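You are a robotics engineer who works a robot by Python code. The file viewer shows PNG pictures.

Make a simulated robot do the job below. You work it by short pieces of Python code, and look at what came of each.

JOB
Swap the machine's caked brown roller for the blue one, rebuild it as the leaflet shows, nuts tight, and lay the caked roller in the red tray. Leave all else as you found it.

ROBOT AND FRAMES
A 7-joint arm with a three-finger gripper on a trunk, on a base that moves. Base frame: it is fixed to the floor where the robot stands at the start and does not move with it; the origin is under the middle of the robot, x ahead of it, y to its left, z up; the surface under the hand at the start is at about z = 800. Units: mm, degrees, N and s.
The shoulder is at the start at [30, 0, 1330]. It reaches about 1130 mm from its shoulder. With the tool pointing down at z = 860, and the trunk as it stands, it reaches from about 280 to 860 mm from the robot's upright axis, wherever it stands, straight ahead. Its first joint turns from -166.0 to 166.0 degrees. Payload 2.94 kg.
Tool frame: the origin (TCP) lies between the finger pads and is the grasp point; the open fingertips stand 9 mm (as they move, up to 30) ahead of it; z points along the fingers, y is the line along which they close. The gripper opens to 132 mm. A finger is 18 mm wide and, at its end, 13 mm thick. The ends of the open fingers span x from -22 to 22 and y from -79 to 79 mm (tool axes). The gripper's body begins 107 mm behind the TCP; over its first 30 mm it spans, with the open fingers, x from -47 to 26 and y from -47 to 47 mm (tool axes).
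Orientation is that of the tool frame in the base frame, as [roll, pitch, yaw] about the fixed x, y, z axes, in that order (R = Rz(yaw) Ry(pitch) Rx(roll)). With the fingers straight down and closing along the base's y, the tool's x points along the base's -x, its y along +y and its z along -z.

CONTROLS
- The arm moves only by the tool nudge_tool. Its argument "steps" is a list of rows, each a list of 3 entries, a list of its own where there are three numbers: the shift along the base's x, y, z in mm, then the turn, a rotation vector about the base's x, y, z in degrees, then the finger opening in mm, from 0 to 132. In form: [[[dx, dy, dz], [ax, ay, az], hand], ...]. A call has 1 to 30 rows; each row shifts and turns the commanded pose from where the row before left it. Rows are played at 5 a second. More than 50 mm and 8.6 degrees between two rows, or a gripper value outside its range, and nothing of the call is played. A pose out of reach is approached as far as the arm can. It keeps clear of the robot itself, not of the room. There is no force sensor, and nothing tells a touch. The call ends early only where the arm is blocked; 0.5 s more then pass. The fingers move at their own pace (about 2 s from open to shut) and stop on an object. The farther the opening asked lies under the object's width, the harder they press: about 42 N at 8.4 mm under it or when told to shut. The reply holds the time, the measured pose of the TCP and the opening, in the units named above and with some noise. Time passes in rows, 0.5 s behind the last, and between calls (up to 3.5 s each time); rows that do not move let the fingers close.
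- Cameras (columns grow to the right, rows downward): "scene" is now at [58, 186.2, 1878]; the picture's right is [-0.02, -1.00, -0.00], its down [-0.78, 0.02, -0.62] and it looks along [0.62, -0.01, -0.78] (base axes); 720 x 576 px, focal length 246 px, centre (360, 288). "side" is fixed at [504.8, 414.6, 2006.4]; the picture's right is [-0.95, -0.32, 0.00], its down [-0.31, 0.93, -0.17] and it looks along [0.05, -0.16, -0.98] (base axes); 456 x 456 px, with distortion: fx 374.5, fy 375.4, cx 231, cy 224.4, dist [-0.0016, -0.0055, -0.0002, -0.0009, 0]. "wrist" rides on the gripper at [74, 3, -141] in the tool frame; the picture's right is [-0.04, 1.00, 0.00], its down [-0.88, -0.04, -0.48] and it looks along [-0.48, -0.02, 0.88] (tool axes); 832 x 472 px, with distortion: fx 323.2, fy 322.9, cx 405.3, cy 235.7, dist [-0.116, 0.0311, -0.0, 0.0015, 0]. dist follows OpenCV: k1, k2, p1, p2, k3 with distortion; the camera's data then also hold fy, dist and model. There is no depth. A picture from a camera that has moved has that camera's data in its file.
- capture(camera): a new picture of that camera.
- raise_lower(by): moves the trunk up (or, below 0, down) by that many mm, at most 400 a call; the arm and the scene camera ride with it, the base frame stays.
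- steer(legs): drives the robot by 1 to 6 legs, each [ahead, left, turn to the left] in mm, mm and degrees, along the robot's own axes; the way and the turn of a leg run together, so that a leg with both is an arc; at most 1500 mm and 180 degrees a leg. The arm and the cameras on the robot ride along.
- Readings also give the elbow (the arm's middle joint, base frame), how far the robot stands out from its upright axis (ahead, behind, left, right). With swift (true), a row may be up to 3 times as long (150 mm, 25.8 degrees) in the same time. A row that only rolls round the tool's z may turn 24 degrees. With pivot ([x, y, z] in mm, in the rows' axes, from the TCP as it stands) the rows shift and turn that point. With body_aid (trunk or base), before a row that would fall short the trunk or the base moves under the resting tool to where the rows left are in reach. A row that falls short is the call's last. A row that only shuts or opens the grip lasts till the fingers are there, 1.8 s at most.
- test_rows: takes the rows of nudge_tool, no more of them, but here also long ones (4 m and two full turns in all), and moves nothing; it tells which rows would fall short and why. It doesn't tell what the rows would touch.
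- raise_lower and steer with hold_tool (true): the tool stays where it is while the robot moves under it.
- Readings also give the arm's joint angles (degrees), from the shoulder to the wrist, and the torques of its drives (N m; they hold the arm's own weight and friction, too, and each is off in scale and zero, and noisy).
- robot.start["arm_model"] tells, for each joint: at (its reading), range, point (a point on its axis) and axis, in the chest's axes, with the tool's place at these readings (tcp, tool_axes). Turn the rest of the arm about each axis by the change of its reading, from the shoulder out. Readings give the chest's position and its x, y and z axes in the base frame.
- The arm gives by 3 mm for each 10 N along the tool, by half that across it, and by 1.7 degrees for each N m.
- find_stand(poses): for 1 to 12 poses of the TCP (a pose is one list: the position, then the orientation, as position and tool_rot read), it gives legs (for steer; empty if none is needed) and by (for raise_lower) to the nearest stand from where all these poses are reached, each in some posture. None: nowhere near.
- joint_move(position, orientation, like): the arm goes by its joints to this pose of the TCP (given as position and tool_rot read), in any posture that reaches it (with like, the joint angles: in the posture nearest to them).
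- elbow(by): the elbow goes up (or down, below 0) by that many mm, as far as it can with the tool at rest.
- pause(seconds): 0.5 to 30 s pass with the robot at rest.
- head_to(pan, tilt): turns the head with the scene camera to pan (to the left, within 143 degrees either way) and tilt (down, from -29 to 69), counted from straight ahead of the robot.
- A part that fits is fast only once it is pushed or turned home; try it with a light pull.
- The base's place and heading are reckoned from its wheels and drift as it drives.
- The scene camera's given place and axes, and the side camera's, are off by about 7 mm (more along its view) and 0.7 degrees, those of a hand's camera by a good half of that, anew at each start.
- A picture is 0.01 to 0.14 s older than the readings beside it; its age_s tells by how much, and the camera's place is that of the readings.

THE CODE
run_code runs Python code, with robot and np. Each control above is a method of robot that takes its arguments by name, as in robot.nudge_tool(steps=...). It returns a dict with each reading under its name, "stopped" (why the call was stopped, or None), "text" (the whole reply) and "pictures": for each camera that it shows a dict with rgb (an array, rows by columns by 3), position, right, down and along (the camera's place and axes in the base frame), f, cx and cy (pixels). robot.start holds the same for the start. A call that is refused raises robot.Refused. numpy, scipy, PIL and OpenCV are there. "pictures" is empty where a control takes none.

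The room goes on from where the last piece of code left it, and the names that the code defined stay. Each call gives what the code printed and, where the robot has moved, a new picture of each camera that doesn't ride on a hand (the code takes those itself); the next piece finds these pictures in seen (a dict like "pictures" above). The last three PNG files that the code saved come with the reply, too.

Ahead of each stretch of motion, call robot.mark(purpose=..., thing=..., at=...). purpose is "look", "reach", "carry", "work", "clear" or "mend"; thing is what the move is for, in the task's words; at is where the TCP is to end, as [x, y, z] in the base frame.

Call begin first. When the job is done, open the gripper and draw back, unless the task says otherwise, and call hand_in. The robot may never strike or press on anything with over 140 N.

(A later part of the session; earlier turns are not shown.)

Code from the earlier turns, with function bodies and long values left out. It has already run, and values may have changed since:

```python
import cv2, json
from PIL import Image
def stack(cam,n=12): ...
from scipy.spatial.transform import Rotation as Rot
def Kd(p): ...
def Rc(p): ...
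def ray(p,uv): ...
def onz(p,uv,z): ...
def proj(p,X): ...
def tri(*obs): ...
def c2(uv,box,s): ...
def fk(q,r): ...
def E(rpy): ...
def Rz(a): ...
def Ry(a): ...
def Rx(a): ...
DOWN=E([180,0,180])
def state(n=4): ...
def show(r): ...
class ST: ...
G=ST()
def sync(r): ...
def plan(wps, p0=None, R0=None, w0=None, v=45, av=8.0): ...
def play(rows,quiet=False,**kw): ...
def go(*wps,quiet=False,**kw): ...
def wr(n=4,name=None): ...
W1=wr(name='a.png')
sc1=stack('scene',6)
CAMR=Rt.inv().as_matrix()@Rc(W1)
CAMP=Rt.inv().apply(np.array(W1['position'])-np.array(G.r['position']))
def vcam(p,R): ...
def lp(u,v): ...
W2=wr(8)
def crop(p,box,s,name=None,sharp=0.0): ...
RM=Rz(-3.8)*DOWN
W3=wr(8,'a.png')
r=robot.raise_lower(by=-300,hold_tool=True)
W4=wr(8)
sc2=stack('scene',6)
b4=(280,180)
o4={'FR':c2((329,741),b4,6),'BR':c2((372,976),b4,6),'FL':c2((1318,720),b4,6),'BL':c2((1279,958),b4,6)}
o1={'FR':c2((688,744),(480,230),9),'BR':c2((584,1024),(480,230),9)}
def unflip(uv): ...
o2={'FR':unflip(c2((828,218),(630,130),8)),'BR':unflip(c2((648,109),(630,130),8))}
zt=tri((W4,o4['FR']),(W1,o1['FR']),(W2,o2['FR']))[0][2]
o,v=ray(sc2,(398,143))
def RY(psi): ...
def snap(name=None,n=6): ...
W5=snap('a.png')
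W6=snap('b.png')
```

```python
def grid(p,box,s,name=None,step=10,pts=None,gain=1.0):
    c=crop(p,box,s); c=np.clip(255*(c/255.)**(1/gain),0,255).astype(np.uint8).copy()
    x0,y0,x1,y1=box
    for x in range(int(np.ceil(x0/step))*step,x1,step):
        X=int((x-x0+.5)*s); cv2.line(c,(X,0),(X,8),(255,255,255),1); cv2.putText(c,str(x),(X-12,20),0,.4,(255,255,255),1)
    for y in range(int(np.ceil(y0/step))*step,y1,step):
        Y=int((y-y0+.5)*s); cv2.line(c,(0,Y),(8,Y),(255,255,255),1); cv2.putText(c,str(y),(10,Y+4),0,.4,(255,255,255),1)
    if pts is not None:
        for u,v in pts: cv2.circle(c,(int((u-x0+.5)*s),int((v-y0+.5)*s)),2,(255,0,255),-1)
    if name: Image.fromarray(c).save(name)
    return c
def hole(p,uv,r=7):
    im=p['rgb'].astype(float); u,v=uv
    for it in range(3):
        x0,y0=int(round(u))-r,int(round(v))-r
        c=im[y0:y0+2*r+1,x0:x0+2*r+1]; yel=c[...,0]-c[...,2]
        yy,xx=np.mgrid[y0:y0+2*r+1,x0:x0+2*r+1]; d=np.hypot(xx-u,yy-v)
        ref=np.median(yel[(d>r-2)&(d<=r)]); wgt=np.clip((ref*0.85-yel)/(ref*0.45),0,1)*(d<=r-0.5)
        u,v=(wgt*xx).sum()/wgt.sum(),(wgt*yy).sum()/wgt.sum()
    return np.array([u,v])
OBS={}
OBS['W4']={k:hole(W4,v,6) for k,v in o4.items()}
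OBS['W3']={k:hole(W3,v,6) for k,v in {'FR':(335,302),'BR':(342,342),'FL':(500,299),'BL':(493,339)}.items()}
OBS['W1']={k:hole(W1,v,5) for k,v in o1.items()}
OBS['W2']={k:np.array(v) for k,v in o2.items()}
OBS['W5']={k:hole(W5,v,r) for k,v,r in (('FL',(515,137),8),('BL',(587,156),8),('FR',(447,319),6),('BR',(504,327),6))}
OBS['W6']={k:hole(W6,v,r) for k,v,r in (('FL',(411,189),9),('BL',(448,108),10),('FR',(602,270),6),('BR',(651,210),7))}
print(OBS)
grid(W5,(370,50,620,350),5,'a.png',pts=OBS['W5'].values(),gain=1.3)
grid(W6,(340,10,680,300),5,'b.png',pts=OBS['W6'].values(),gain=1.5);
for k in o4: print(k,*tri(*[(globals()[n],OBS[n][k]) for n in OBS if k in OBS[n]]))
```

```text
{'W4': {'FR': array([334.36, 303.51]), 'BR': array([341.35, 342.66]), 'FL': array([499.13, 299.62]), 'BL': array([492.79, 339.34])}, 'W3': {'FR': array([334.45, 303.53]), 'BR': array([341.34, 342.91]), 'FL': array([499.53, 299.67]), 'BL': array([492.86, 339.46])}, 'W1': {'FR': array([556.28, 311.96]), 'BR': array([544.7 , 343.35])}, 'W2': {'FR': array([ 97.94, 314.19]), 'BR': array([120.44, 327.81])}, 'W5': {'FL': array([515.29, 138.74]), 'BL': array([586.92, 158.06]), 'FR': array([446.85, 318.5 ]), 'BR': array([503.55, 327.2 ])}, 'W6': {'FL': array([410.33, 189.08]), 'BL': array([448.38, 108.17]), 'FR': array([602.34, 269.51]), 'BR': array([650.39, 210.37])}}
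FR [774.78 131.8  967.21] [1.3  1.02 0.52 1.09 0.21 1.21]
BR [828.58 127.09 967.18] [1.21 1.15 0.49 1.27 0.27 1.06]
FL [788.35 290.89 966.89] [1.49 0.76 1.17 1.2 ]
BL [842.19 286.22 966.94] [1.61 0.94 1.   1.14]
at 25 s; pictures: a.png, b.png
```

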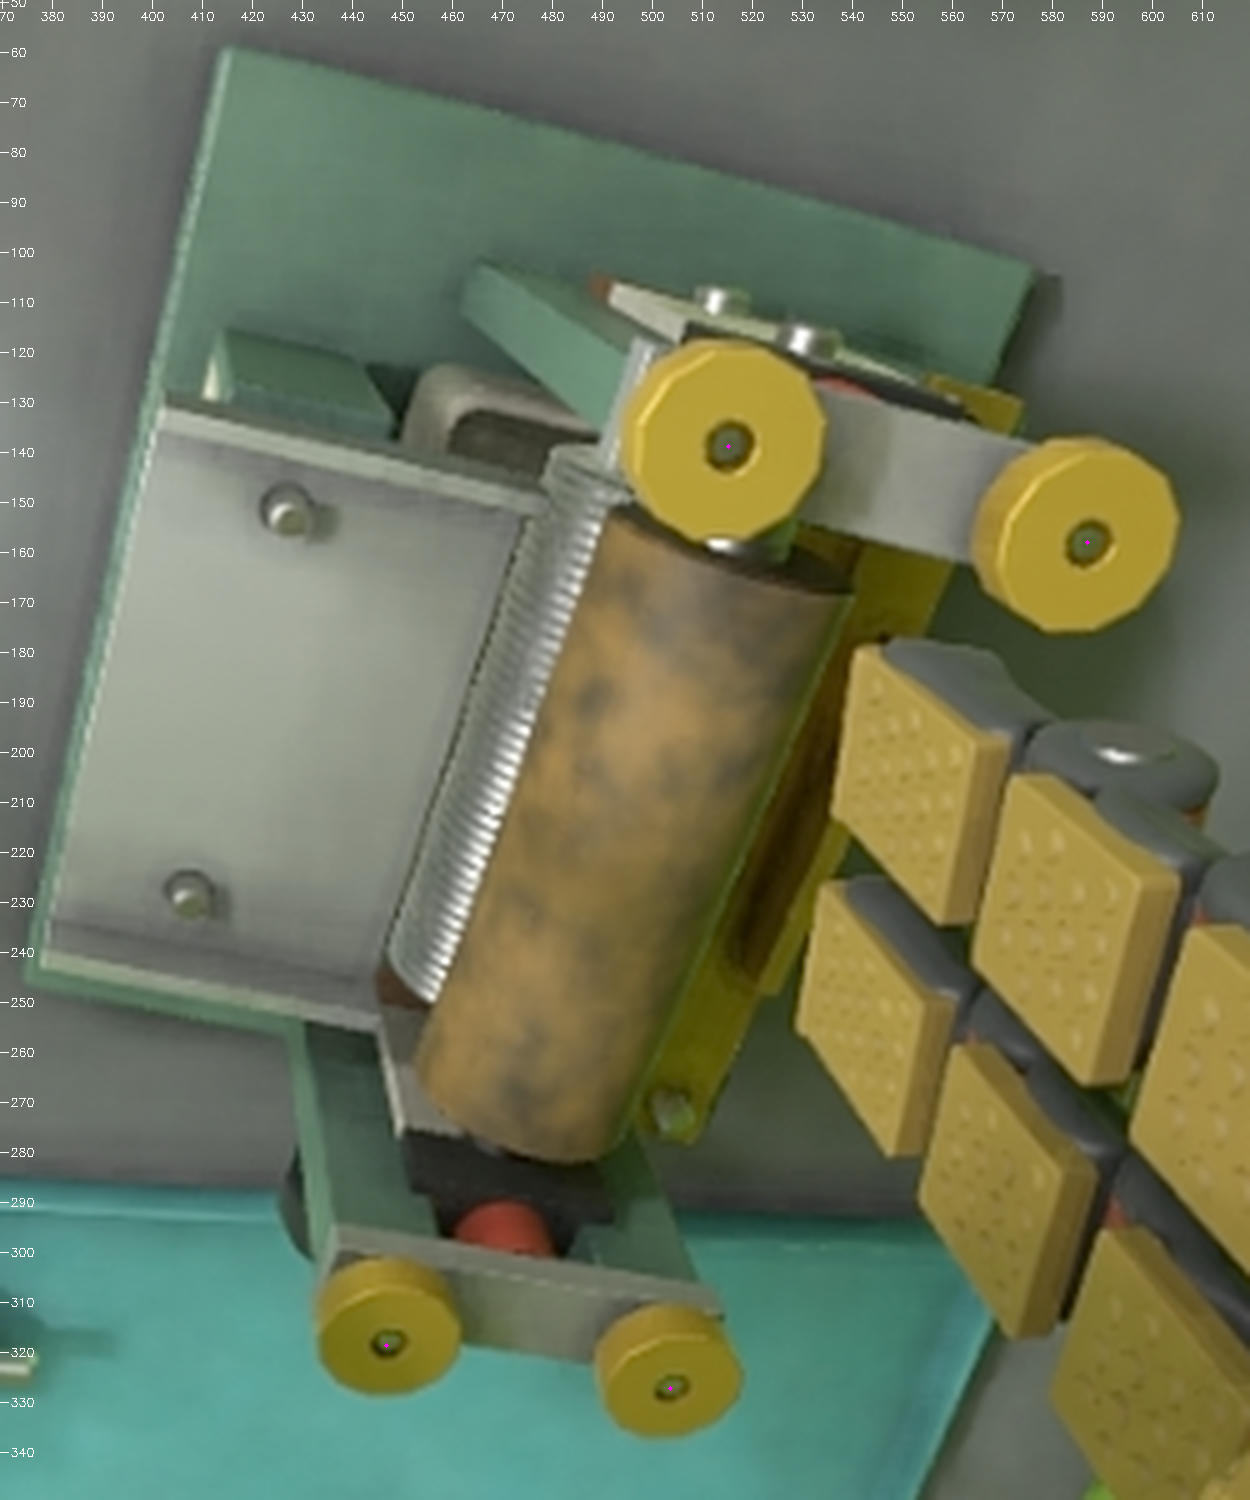

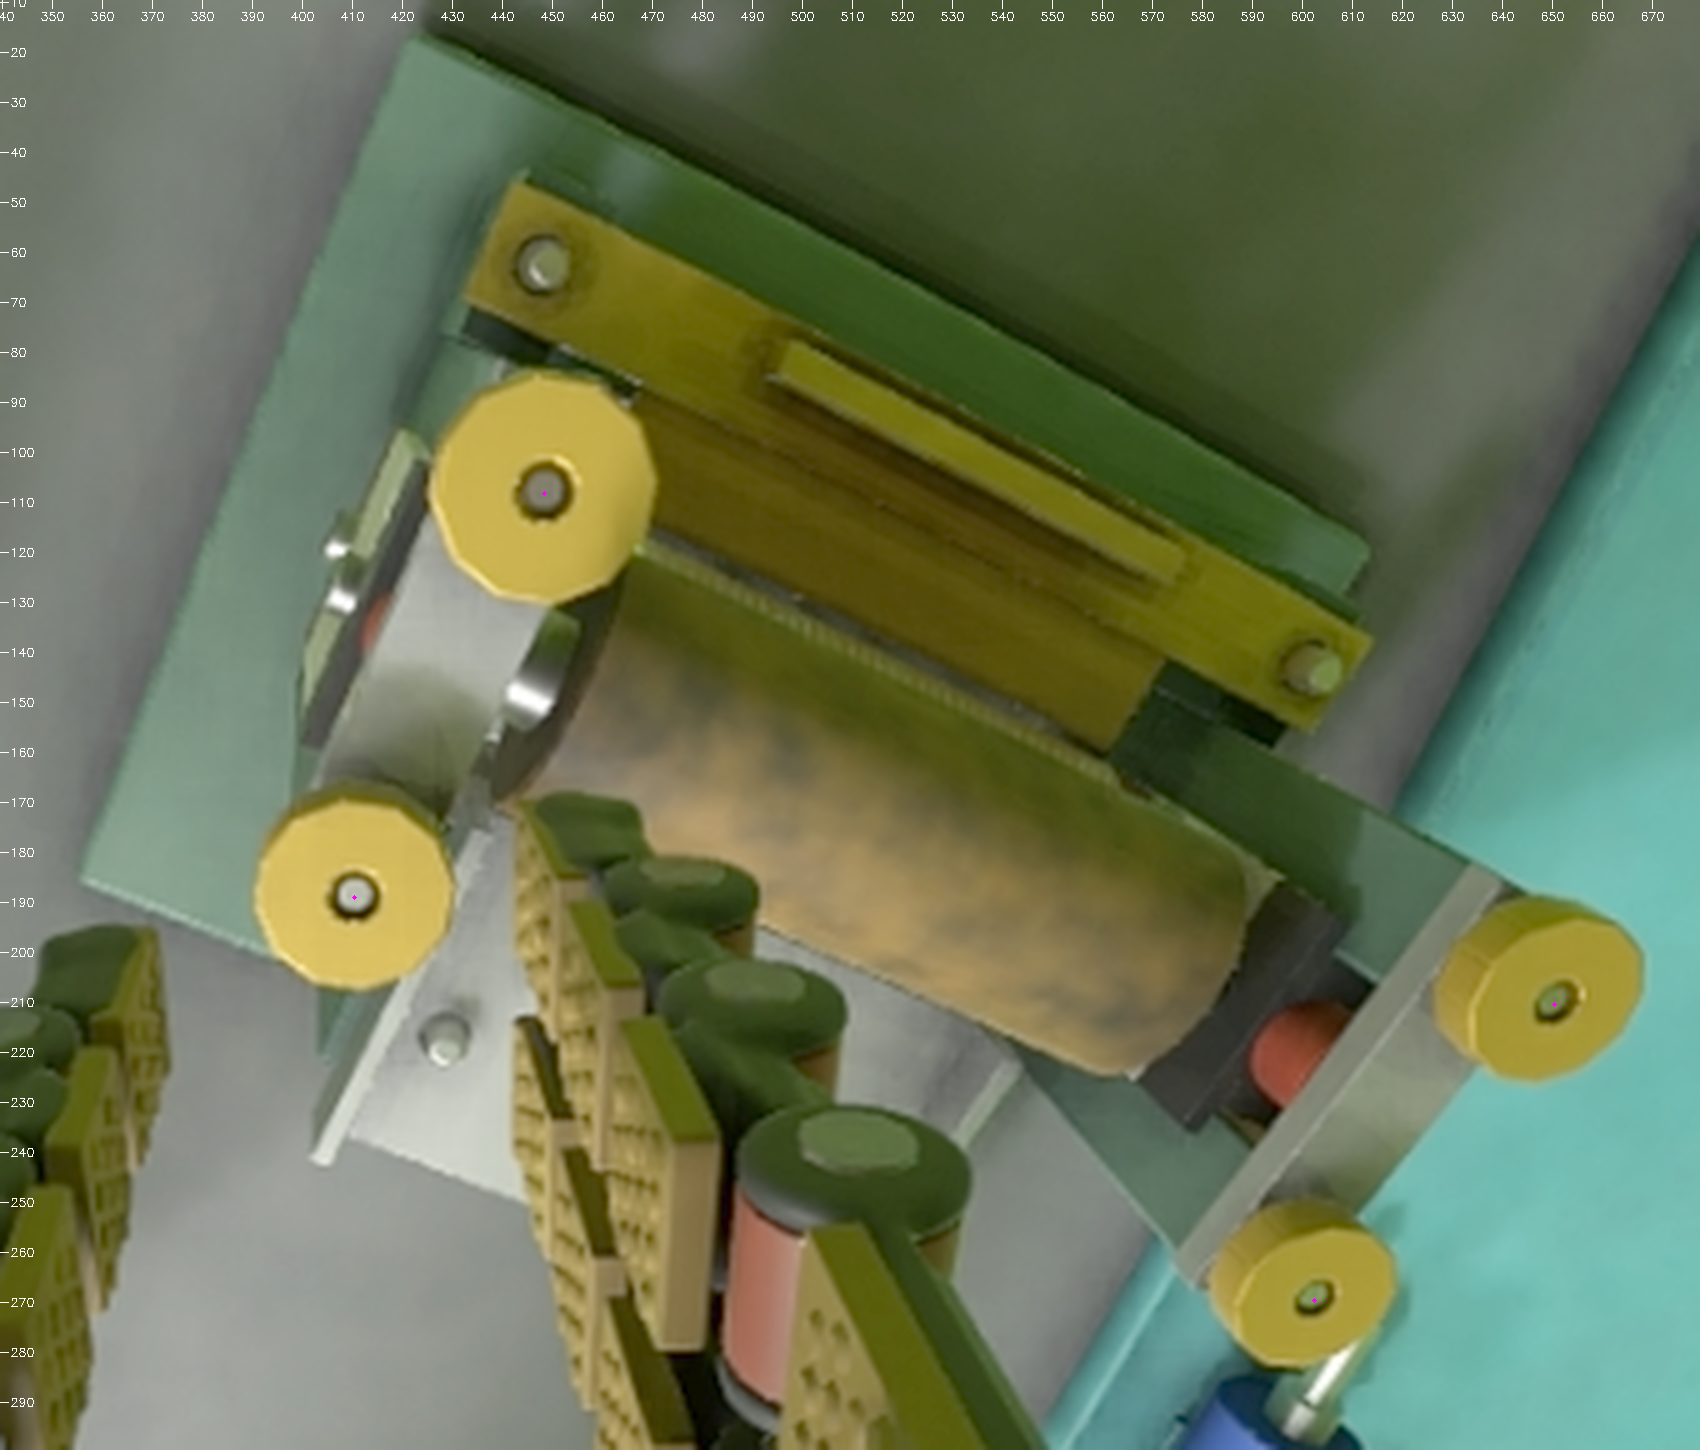

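```python
from scipy.optimize import least_squares
OBS['W5'].update(bFL=(414.5,59),bFR=(374.5,245.7),bBL=(576.5,103),pL=(427.5,153),pR=(407.3,229.7))
OBS['W6'].update(bFL=(355.5,185.5),bBL=(422.5,15.5),pL=(428.7,219.3))
OBS['W4'].update(bFR=c2((265,10),b4,6),pL=c2((1022,284),b4,6),pR=c2((588,289),b4,6))
# nominal mounting from the pictures' own camera data
for n_ in ('W3','W4','W5','W6'):
    p=globals()[n_]; Rt=E(p['r']['tool_rot']); print(Rt.inv().apply(np.array(p['position'])-p['r']['position']), (Rot.from_matrix(Rt.inv().as_matrix()@Rc(p))*Rot.from_matrix(CAMR).inv()).as_rotvec(degrees=True))
def toolpose(p):
    Rt=Rc(p)@CAMR.T; return np.array(p['position'])-Rt@CAMP, Rt
def camcor(p,he,dv=np.zeros(6)):
    t,Rt=toolpose(p); Rt=Rot.from_rotvec(dv[3:],degrees=True).as_matrix()@Rt; t=t+dv[:3]
    M=Rt@Rot.from_rotvec(he[3:],degrees=True).as_matrix()@CAMR
    q=dict(p); q.update(position=t+Rt@(CAMP+he[:3]),right=M[:,0],down=M[:,1],along=M[:,2]); return q
def BA(OBS,sp=0.4,sr=0.08,verbose=True):
    names=list(OBS); keys=sorted({k for n in names for k in OBS[n]})
    keys=[k for k in keys if sum(k in OBS[n] for n in names)>1]
    X0=np.array([tri(*[(globals()[n],OBS[n][k]) for n in names if k in OBS[n]])[0] for k in keys])
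    def f(x):
        he=x[:6];dv=x[6:6+6*len(names)].reshape(-1,6);X=x[6+6*len(names):].reshape(-1,3);res=[]
        for n,d in zip(names,dv):
            q=camcor(globals()[n],he,d);ks=[k for k in keys if k in OBS[n]]
            res.append(((proj(q,X[[keys.index(k) for k in ks]])-np.array([OBS[n][k] for k in ks]))/0.4).ravel())
        res+= [he[:3]/3,he[3:]/0.4,(dv[:,:3]/sp).ravel(),(dv[:,3:]/sr).ravel()]
        return np.concatenate(res)
    s=least_squares(f,np.r_[np.zeros(6+6*len(names)),X0.ravel()],loss='soft_l1')
    x=s.x; sd_=np.sqrt(np.diag(np.linalg.inv(s.jac.T@s.jac)))
    X=dict(zip(keys,x[6+6*len(names):].reshape(-1,3)))
    if verbose:
        print('he',x[:6],'sd',sd_[:6],'cost',s.cost,len(s.fun)); print(x[6:6+6*len(names)].reshape(-1,6))
        for i,k in enumerate(keys): print(k,X[k],sd_[6+6*len(names)+3*i:][:3])
    return x[:6],X
HE,PX=BA(OBS)
grid(W6,(280,160,540,345),7,'a.png',gain=1.6)
grid(W5,(215,165,625,300),4,'b.png',gain=1.3);
```

```text
[  75.37    2.99 -140.56] [-0.03  0.21  0.11]
[  76.2     3.57 -139.19] [-0.11 -0.01 -0.03]
[  74.06    1.71 -142.6 ] [-0.26  0.22  0.12]
[  73.89    2.59 -140.27] [-0.05 -0.01 -0.04]
he [ 0.62 -1.05 -3.19 -0.09 -0.27 -0.03] sd [0.83 0.72 3.81 0.09 0.16 0.17] cost 10.92784462630542 104
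[[-0.03 -0.55  0.17 -0.01 -0.   -0.07]
 [ 0.16  0.59  0.26  0.03 -0.03  0.05]
 [-0.16  0.12 -0.09  0.    0.03  0.04]
 [-0.08 -0.06 -0.07  0.02  0.02 -0.04]
 [ 0.06 -0.24 -0.16 -0.05 -0.01  0.03]
 [ 0.05  0.15 -0.06  0.02 -0.01 -0.02]]
BL [841.8  286.04 971.91] [0.6  0.55 4.35]
BR [828.36 126.83 971.54] [0.46 0.69 4.31]
FL [788.19 290.61 971.67] [0.47 0.51 4.32]
FR [774.58 131.48 971.49] [0.41 0.56 4.28]
bBL [901.55 315.01 819.14] [1.3  0.8  5.64]
bFL [720.1  330.   819.75] [0.71 0.83 5.55]
bFR [700.65 104.28 816.81] [0.82 1.13 5.34]
pL [740.87 255.02 899.62] [0.47 0.54 4.72]
pR [733.9  175.77 898.34] [0.64 0.72 4.76]
at 25 s; pictures: a.png, b.png
```

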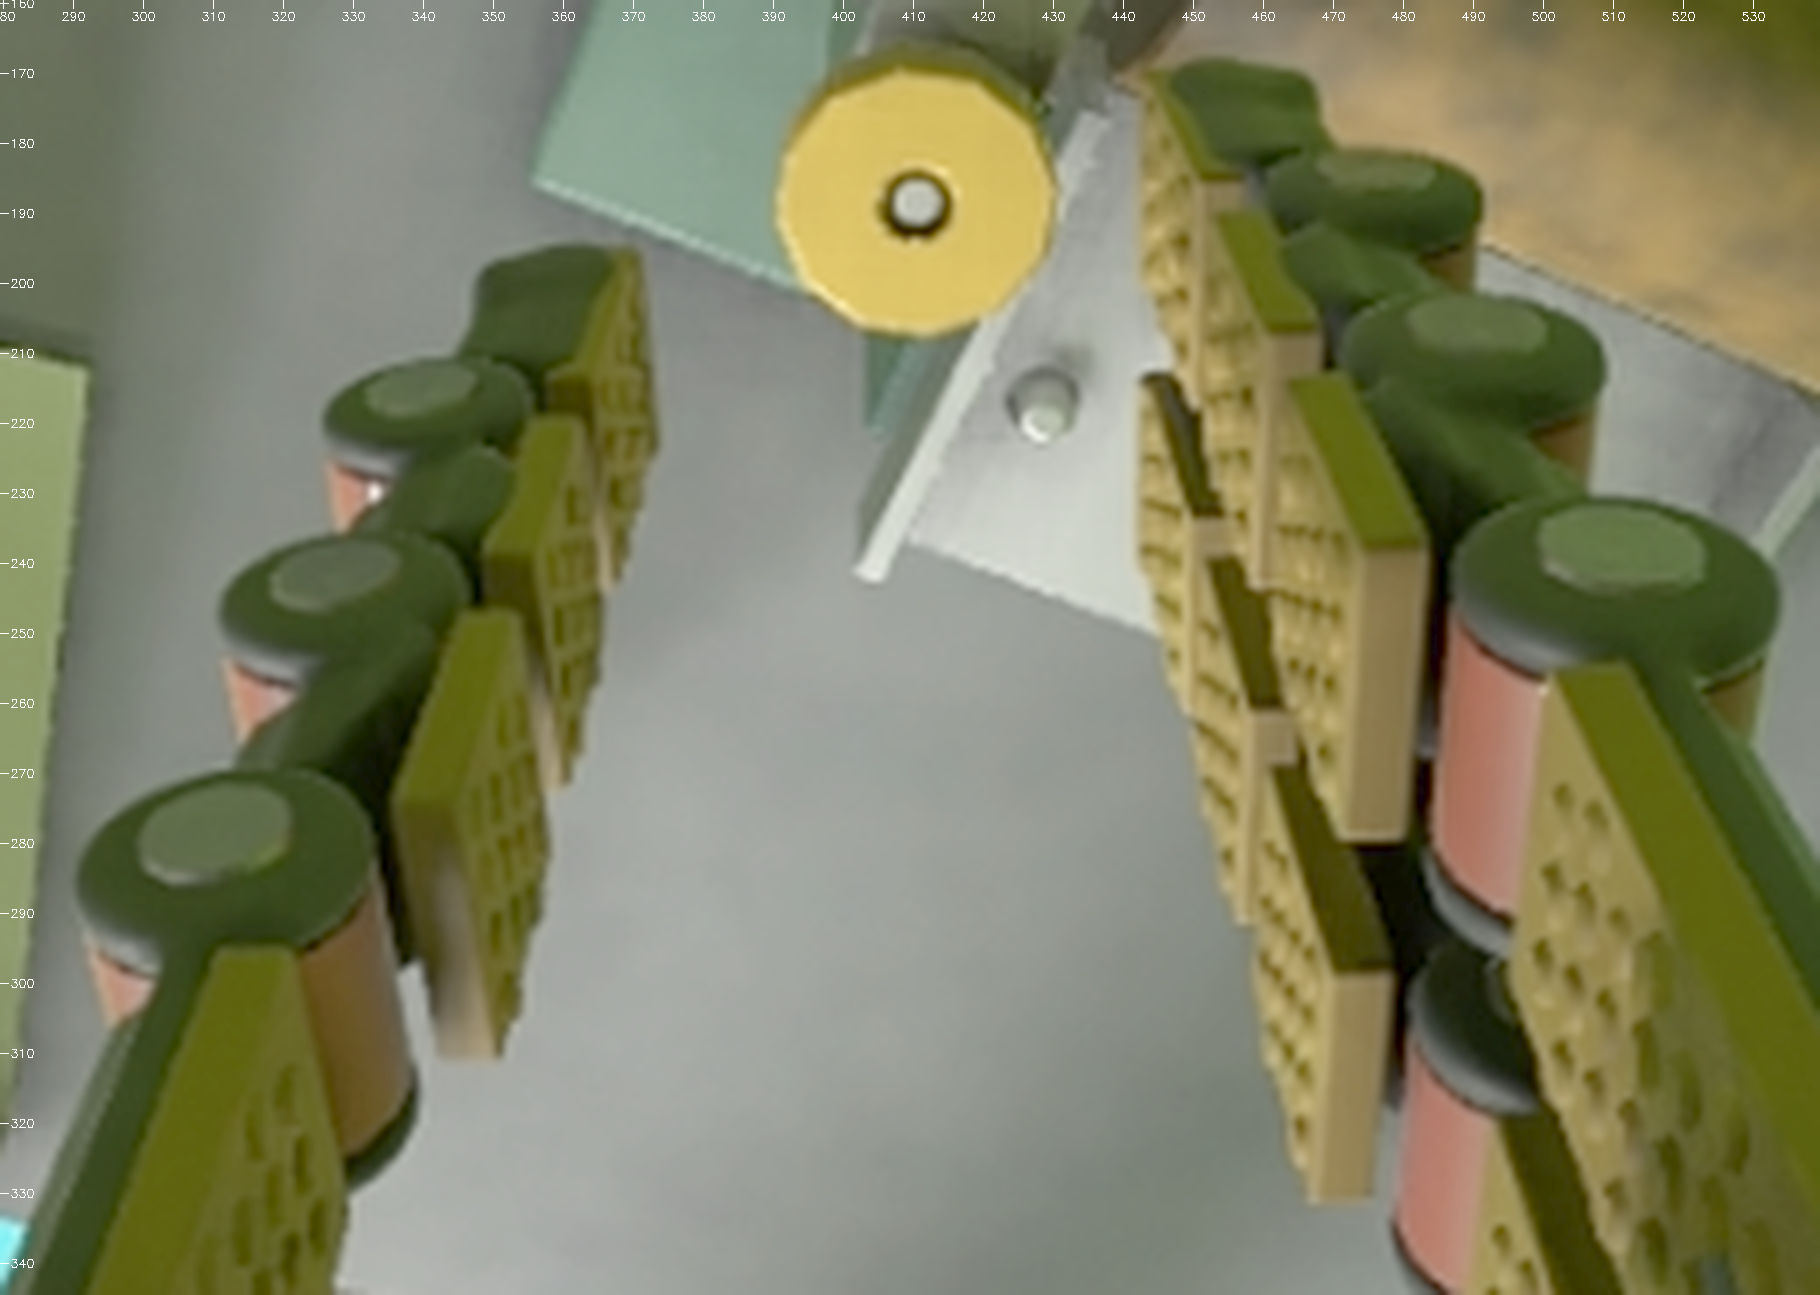

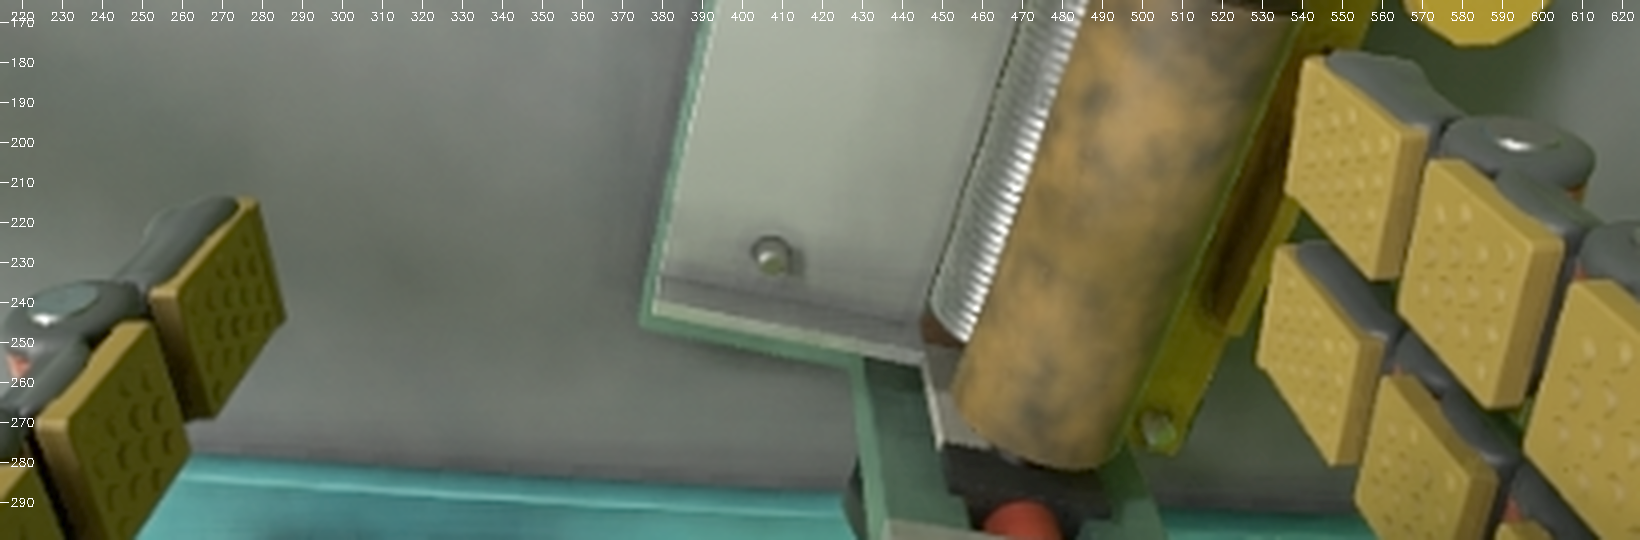

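```python
for n_ in ('W1','W2','W3','W4','W5','W6'):
    p=globals()[n_]; t,Rt=toolpose(p); print(n_,t,Rot.from_matrix(Rt).as_euler('xyz',degrees=True),p.get('r',{}).get('position'),p.get('r',{}).get('tool_rot'),p.get('cmd',[0])[0])
def toolcam(he):
    M=Rot.from_rotvec(he[3:],degrees=True).as_matrix()@CAMR
    q={k:W1[k] for k in ('f','fy','cx','cy','dist')}; q.update(position=CAMP+he[:3],right=M[:,0],down=M[:,1],along=M[:,2]); return q
def fing_res(he,e):
    q=toolcam(he); z1,z2,h,o,dy=e
    X=[[h,-66.1-dy,z1],[-h,-66.1-dy,z1],[o+h,66.1+dy,z1],[o-h,66.1+dy,z1],[-o+h,66.1+dy,z1],[-o-h,66.1+dy,z1],
       [h,-19.8-dy,z2],[-h,-19.8-dy,z2],[o+h,19.8+dy,z2],[-o+h,19.8+dy,z2],[-o-h,19.8+dy,z2]]
    U=[(278.7,214),(286.2,243.9),(540.5,178.7),(535.8,213),(535,226.5),(528.8,255.7),(370.7,195.3),(373.7,222.8),(442.6,169.8),(442.6,212.7),(441.8,238.5)]
    return (proj(q,X)-np.array(U)).ravel()
for fixz in (False,True):
    s=least_squares(lambda x:np.r_[fing_res(x[:6],x[6:])/0.5,(x[:6]-HE)/[.8,.8,3,.1,.16,.17],(x[6]-9)/(0.3 if fixz else 5),x[10]/0.5],np.r_[HE,9,28,9,13,0])
    print(s.x,s.cost,fing_res(s.x[:6],s.x[6:]))
```

```text
W1 [ 575.7  -44.  1119.4] [180.   -0.3 179.9] None None 0
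W2 [ 484.38  566.04 1033.7 ] [-179.39   24.96 -175.78] None None 0
W3 [ 650.85  214.41 1066.26] [179.87  -0.01 175.99] [653.1, 214.4, 1067.3] [179.9, 0.2, 176.1] 0
W4 [ 650.43  215.98 1067.09] [179.79   0.01 176.13] [652.9, 215.0, 1069.2] [179.9, 0.0, 176.1] 0
W5 [ 721.98  251.12 1039.08] [179.93   0.08 100.18] [723.0, 250.3, 1038.1] [-179.8, 0.3, 100.3] [ 725.  250. 1040.]
W6 [ 785.61  292.17 1021.16] [179.85  -0.09  21.04] [785.5, 291.8, 1022.2] [179.9, -0.1, 21.0] [ 787.6  292.4 1022. ]
[ 1.26 -1.14 -2.09 -0.07 -0.16  0.01  5.95 27.42  8.95 12.93  0.37] 10.777285004608816 [-0.1   0.16 -0.2   0.13  0.58  0.85  0.21 -0.37 -1.17 -0.14  0.29 -0.61  0.3  -0.69  0.09  0.13  0.1  -0.36 -0.31 -0.14  0.16  0.88]
[ 1.27 -1.14  0.81 -0.07 -0.15  0.01  8.96 30.46  8.95 12.94  0.4 ] 11.454301477678777 [-0.07  0.16 -0.18  0.13  0.55  0.85  0.19 -0.38 -1.19 -0.14  0.27 -0.6   0.28 -0.69  0.06  0.12  0.13 -0.36 -0.29 -0.14  0.19  0.87]
at 25 s; pictures: none, as the robot has not moved
```

```python
for i in range(3):
    w=robot.capture(camera='wrist')['pictures']['wrist']; print(toolpose(w)[0],w['age_s'])
def BA(OBS,sp=0.5,sr=0.1,verbose=True):
    names=list(OBS); keys=sorted({k for n in names for k in OBS[n]})
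    keys=[k for k in keys if sum(k in OBS[n] for n in names)>1]
    X0=np.array([tri(*[(globals()[n],OBS[n][k]) for n in names if k in OBS[n]])[0] for k in keys])
    N=11
    def f(x):
        he=x[:6];e=x[6:N];dv=x[N:N+6*len(names)].reshape(-1,6);X=x[N+6*len(names):].reshape(-1,3);res=[]
        for n,d in zip(names,dv):
            q=camcor(globals()[n],he,d);ks=[k for k in keys if k in OBS[n]]
            res.append(((proj(q,X[[keys.index(k) for k in ks]])-np.array([OBS[n][k] for k in ks]))/0.4).ravel())
        res+= [he[:3]/3,he[3:]/0.4,(dv[:,:3]/sp).ravel(),(dv[:,3:]/sr).ravel(),fing_res(he,e)/0.7,[(e[0]-9)/.4,(e[1]-30)/.4,e[4]/.5]]
        return np.concatenate(res)
    s=least_squares(f,np.r_[np.zeros(6),9,30,9,13,0,np.zeros(6*len(names)),X0.ravel()],loss='soft_l1')
    x=s.x; sd_=np.sqrt(np.diag(np.linalg.inv(s.jac.T@s.jac)))
    X=dict(zip(keys,x[N+6*len(names):].reshape(-1,3)))
    DV=dict(zip(names,x[N:N+6*len(names)].reshape(-1,6)))
    if verbose:
        print('he',x[:N],'sd',sd_[:6],'cost',s.cost,len(s.fun)); print(x[N:N+6*len(names)].reshape(-1,6))
        for i,k in enumerate(keys): print(k,X[k],sd_[N+6*len(names)+3*i:][:3])
    return x[:6],X,DV
HE,PX,DV=BA(OBS)
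def C(n): return camcor(globals()[n],HE,DV.get(n,np.zeros(6)))
MC=np.mean([PX[k] for k in ('FL','FR','BL','BR')],0)
ey=PX['FL']+PX['BL']-PX['FR']-PX['BR']; MY=np.degrees(np.arctan2(-ey[0],ey[1])); print(MC,MY)
def M2W(x): return Rz(MY).apply(x)+MC
def W2M(x): return Rz(-MY).apply(np.array(x)-MC)
for k in PX: print(k,W2M(PX[k]))
def circ(c,r,n=24): return [np.array(c)+[r*np.cos(a),r*np.sin(a),0] for a in np.linspace(0,2*np.pi,n,endpoint=False)]
def overlay(cam,box,s,segs,name=None,gain=1.4):
    c=grid(cam,box,s,gain=gain); x0,y0=box[:2]
    for sg in segs:
        col=(255,0,255)
        if isinstance(sg,tuple): sg,col=sg
        U=(proj(cam,sg)-[x0,y0]+.5)*s
        cv2.polylines(c,[np.round(U*8).astype(np.int32)],True,col,1,cv2.LINE_AA,3)
    if name: Image.fromarray(c).save(name)
    return c
def rect(x0,x1,y0,y1,z): return M2W([[x0,y0,z],[x1,y0,z],[x1,y1,z],[x0,y1,z]])
segs=[]
for sx in (-27,27):
  for sy in (-80,80):
    segs+=[M2W(circ([sx,sy,0],14)),(M2W(circ([sx,sy,-9],14)),(0,255,255))]
for sy in (-80,80): segs+=[(rect(-38,38,sy-9,sy+9,-12),(255,255,0)),(rect(-38,38,sy-9,sy+9,-18),(255,128,0))]
overlay(C('W2'),(85,290,175,345),16,segs,'a.png')
overlay(C('W6'),(550,160,680,295),10,segs,'b.png')
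overlay(C('W5'),(420,255,530,345),12,segs,'c.png');
```

```text
[ 785.61  292.17 1021.16] 0.036
[ 785.61  292.17 1021.16] 0.036
[ 785.61  292.17 1021.16] 0.036
he [ 1.37 -1.16  0.99 -0.1  -0.23  0.05  8.9  30.04  8.93 12.92  0.3 ] sd [0.6  0.38 0.76 0.09 0.17 0.1 ] cost 14.850117681894368 129
[[ 0.01 -0.3   0.32 -0.01 -0.01 -0.05]
 [ 0.23  0.88  0.4   0.04 -0.05  0.08]
 [-0.16  0.03 -0.15 -0.01  0.04  0.02]
 [-0.12 -0.06 -0.18  0.06  0.05 -0.06]
 [ 0.17 -0.42 -0.18 -0.08 -0.02  0.05]
 [-0.11  0.19 -0.1   0.02 -0.   -0.04]]
BL [842.32 286.3  966.6 ] [0.5  0.51 1.06]
BR [828.51 126.4  966.33] [0.5  0.64 1.04]
FL [788.44 290.99 966.38] [0.43 0.46 0.97]
FR [774.51 131.19 966.32] [0.45 0.56 0.98]
bBL [902.57 315.37 812.78] [1.2  0.74 3.26]
bFL [720.07 330.71 813.43] [0.71 0.71 3.03]
bFR [700.23 103.79 810.61] [0.79 1.19 2.76]
pL [740.84 255.29 893.9 ] [0.49 0.56 1.69]
pR [733.73 175.61 892.63] [0.65 0.75 1.84]
[808.44 208.72 966.41] -4.959414523843498
BL [27.04 80.22  0.19]
BR [ 27.11 -80.27  -0.07]
FL [-27.04  80.23  -0.03]
FR [-27.11 -80.18  -0.09]
bBL [  84.55  114.38 -153.62]
bFL [ -98.59  113.89 -152.97]
bFR [ -98.74 -113.9  -155.8 ]
pL [-71.38  40.55 -72.5 ]
pR [-71.57 -39.44 -73.77]
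at 25 s; pictures: a.png, b.png, c.png
```

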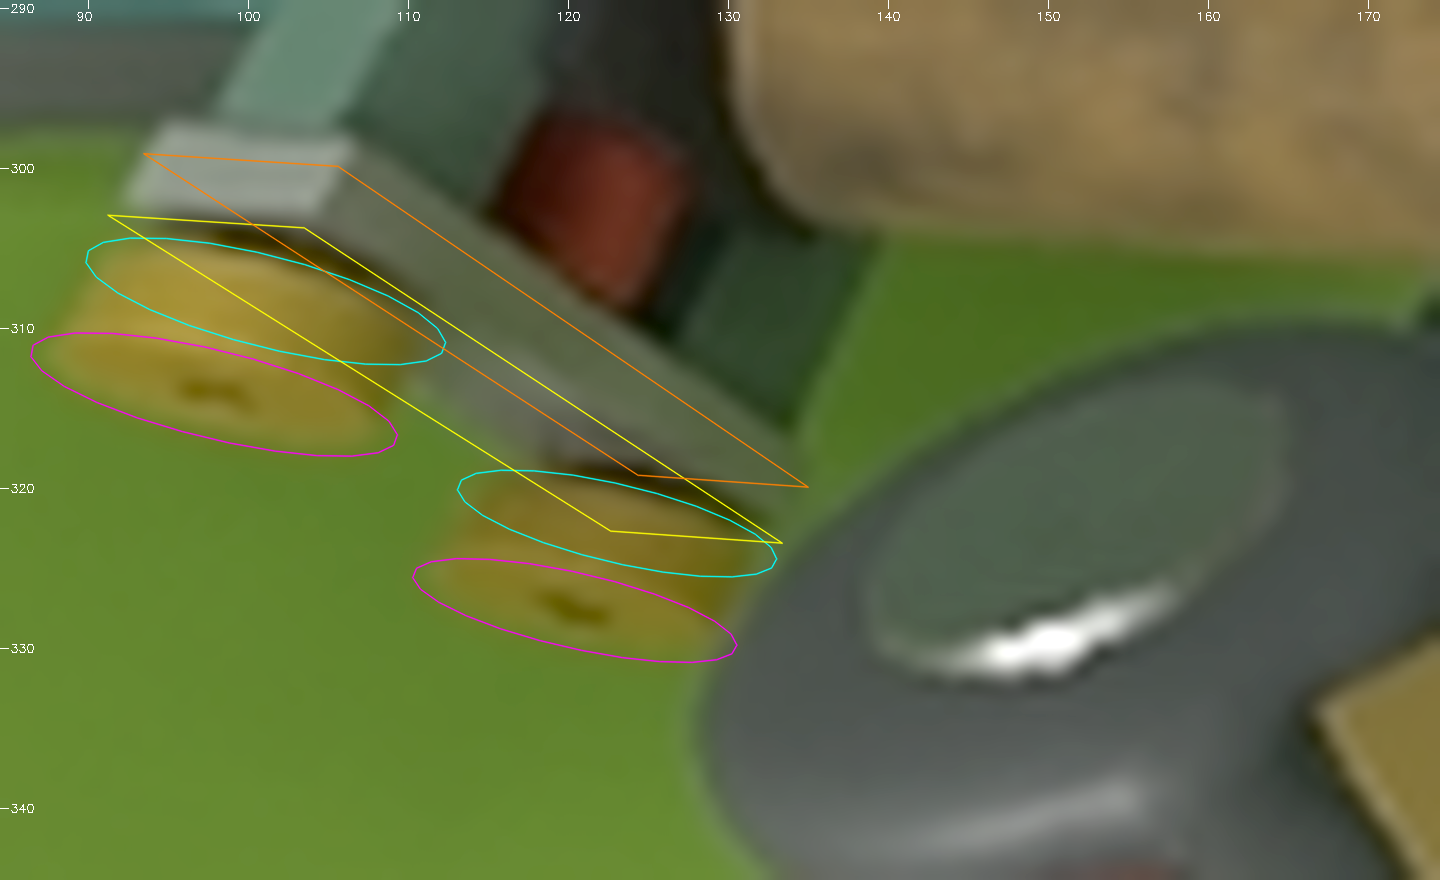

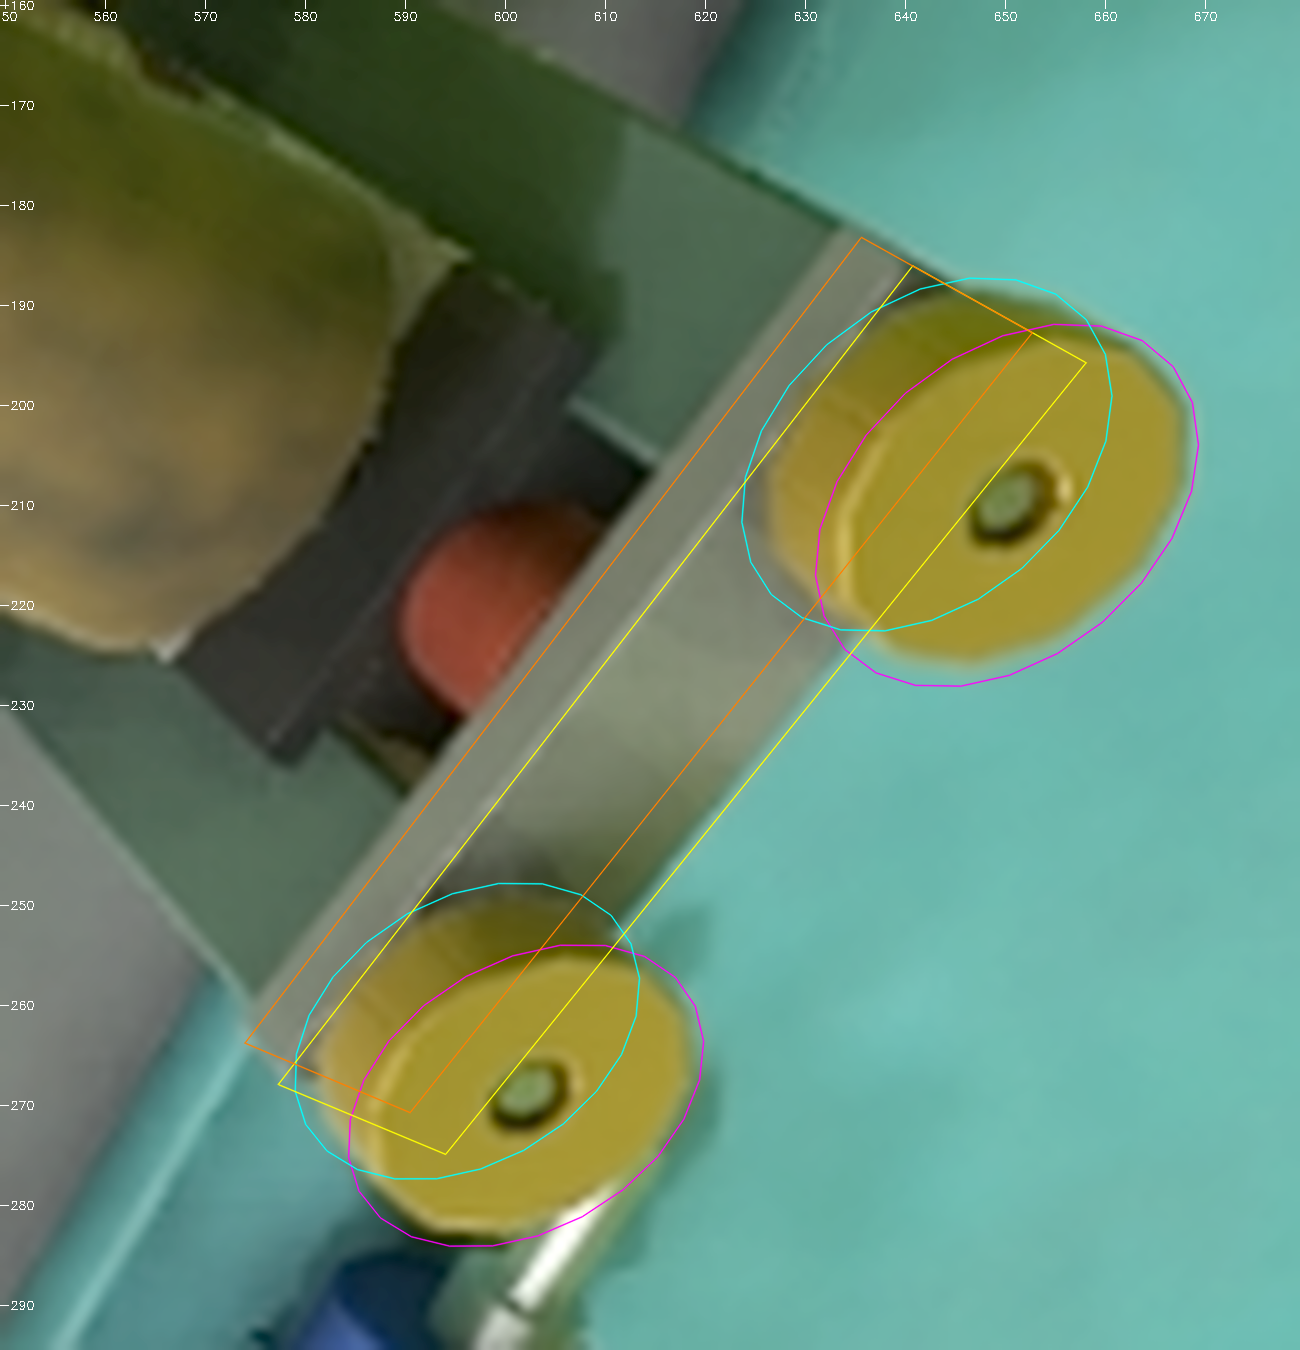

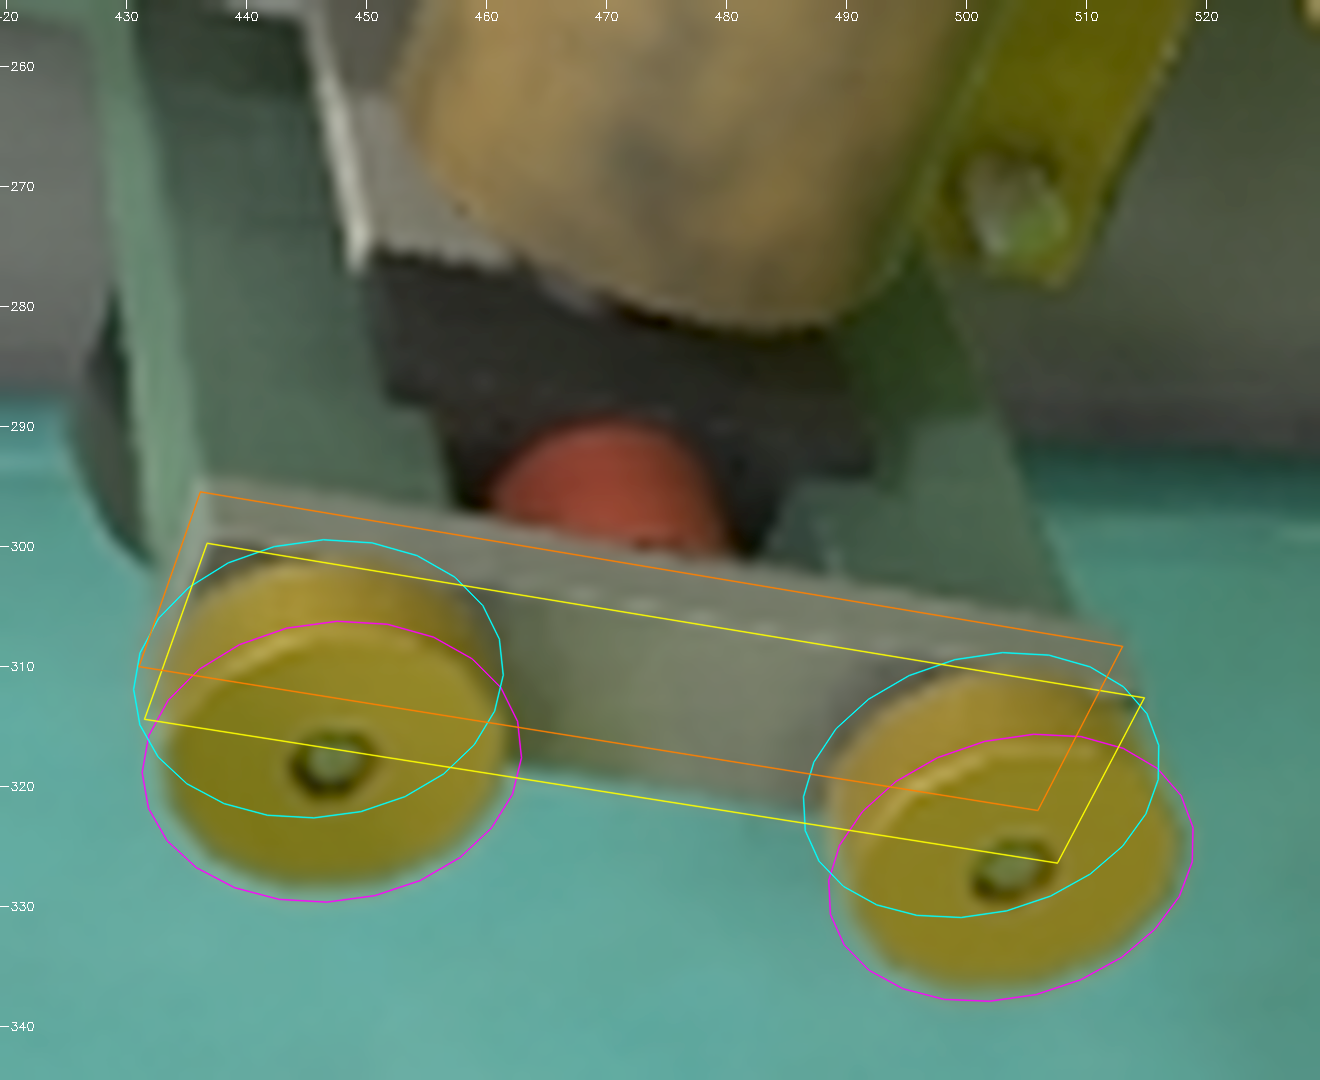

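```python
G.p=toolpose(W6)[0]+DV['W6'][:3]
G.R=Rot.from_rotvec(DV['W6'][3:],degrees=True)*Rot.from_matrix(toolpose(W6)[1])
NUT={k:M2W([sx,sy,0]) for k,(sx,sy) in dict(FL=(-27,80),BL=(27,80),FR=(-27,-80),BR=(27,-80)).items()}
print(NUT)
def up(p,z): return np.array(p,float)+[0,0,z]
def hand(w): return [[[0,0,0],[0,0,0],float(w)]]
def spin(deg,dz=0,w=None,step=23.5):
    # roll about the (vertical) tool axis
    n=int(np.ceil(abs(deg)/step)); w=G.w if w is None else w
    return [[[0,0,dz/n],[0,0,deg/n],float(w)] for i in range(n)]
robot.mark(purpose='reach',thing='front left nut',at=up(NUT['FL'],20).tolist())
go((up(NUT['FL'],36),RY(-159),40,20),(up(NUT['FL'],20),None,40,10))
W7=snap()
print(toolpose(W7)[0]-G.p)
def ring(c,r,n=24): return np.array(circ(c,r,n))
cam=camcor(W7,HE)
overlay(cam,(330,160,490,290),8,[ring(NUT['FL'],13),ring(NUT['FL'],3)],'a.png');
```

```text
{'FL': array([788.46, 290.75, 966.41]), 'BL': array([842.26, 286.09, 966.41]), 'FR': array([774.63, 131.35, 966.41]), 'BR': array([828.43, 126.69, 966.41])}
t 25.7 pos [790.0, 291.0, 986.0] rot [-180.0, 0.5, 21.0] w 39.6 stop None
  q [-6.0, 17.6, 27.6, 69.5, -0.1, 65.4, 165.0] tau [0.57, -30.02, -21.24, -13.38, -0.09, -0.1, 0.04] elbow [394.3, 250.2, 1392.3] base [108.1, 220.3, -0.3] chest [114.8, 222.8, 1052.7]
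  err [ 1.54  0.25 -0.41] [-0.18  0.47  0.  ]
[ 1.5  -0.2  -0.66]
at 26 s; pictures: scene, side, a.png
```

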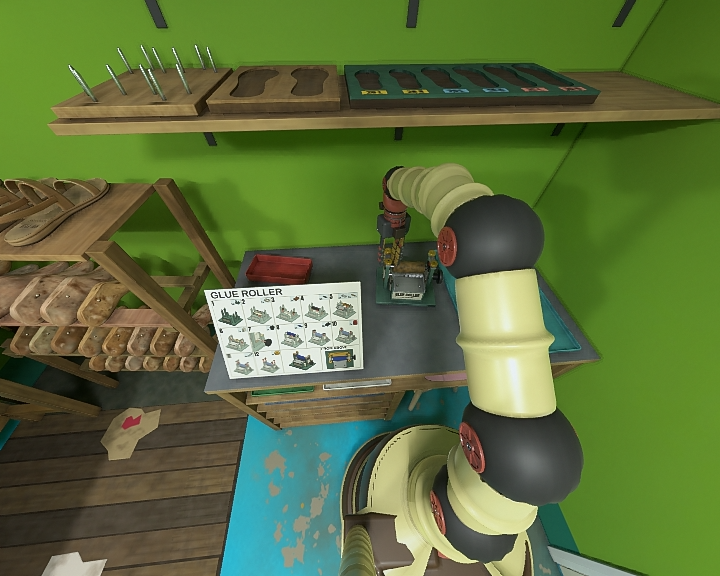

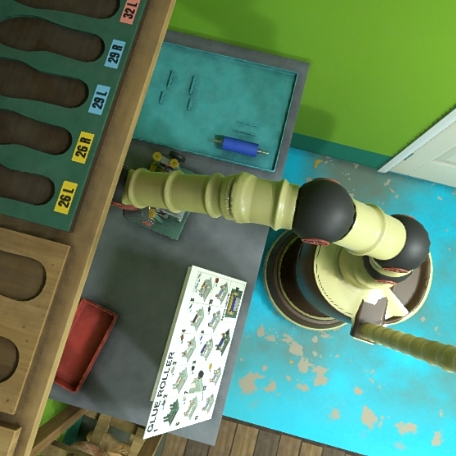

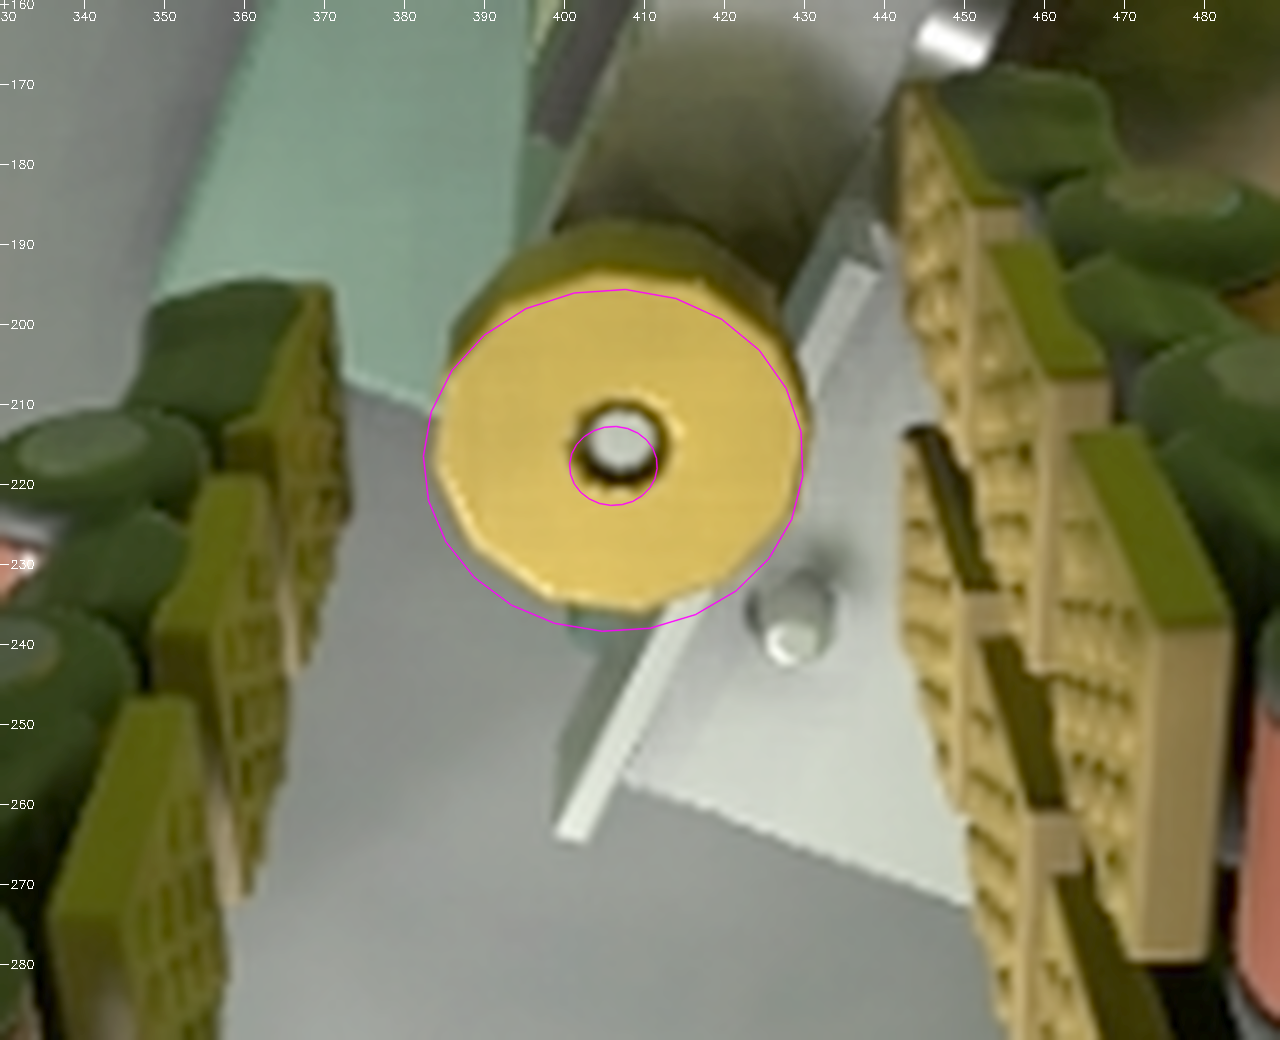

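```python
def camat(p,t,R):
    M=R.as_matrix()@Rot.from_rotvec(HE[3:],degrees=True).as_matrix()@CAMR
    q=dict(p); q.update(position=np.array(t)+R.apply(CAMP+HE[:3]),right=M[:,0],down=M[:,1],along=M[:,2]); return q
def cmdcam(p): return camat(p,p['cmd'][0],p['cmd'][1])
def locate(p,X,U,sr=0.15,sp=2.0,verbose=True):
    t0,R0,_=p['cmd']; X=np.array(X);U=np.array(U)
    f=lambda x:np.r_[((proj(camat(p,t0+x[:3],Rot.from_rotvec(x[3:],degrees=True)*R0),X)-U)/0.3).ravel(),x[:3]/sp,x[3:]/sr]
    s=least_squares(f,np.zeros(6)); x=s.x
    if verbose: print('actual-cmd',x,'sd',np.sqrt(np.diag(np.linalg.inv(s.jac.T@s.jac)))[:3],'res px',s.fun[:-6]*.3)
    p['cam']=camat({k:v for k,v in p.items() if k!='cam'},t0+x[:3],Rot.from_rotvec(x[3:],degrees=True)*R0); p['dx']=x
    return x
def nutlocate(p,keys,**kw):
    cam=cmdcam(p);X=[];U=[]
    for k in keys:
        u=proj(cam,NUT[k])[0]; d=np.linalg.norm(cam['position']-NUT[k]); r=int(round(6*323/d))
        if not(r+3<u[0]<828-r and r+3<u[1]<468-r): continue
        X.append(NUT[k]);U.append(hole(p,u,r))
    return locate(p,X,U,**kw)
Image.fromarray(W7['rgb']).save('a.png')
nutlocate(W7,['FL','BL','FR','BR'])
```

```text
actual-cmd [-0.15 -0.22 -0.71 -0.01  0.05  0.03] sd [0.15 0.13 0.4 ] res px [ 0.2   0.05 -0.16 -0.11  0.11  0.07 -0.13  0.01]
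at 26 s; pictures: a.png
```

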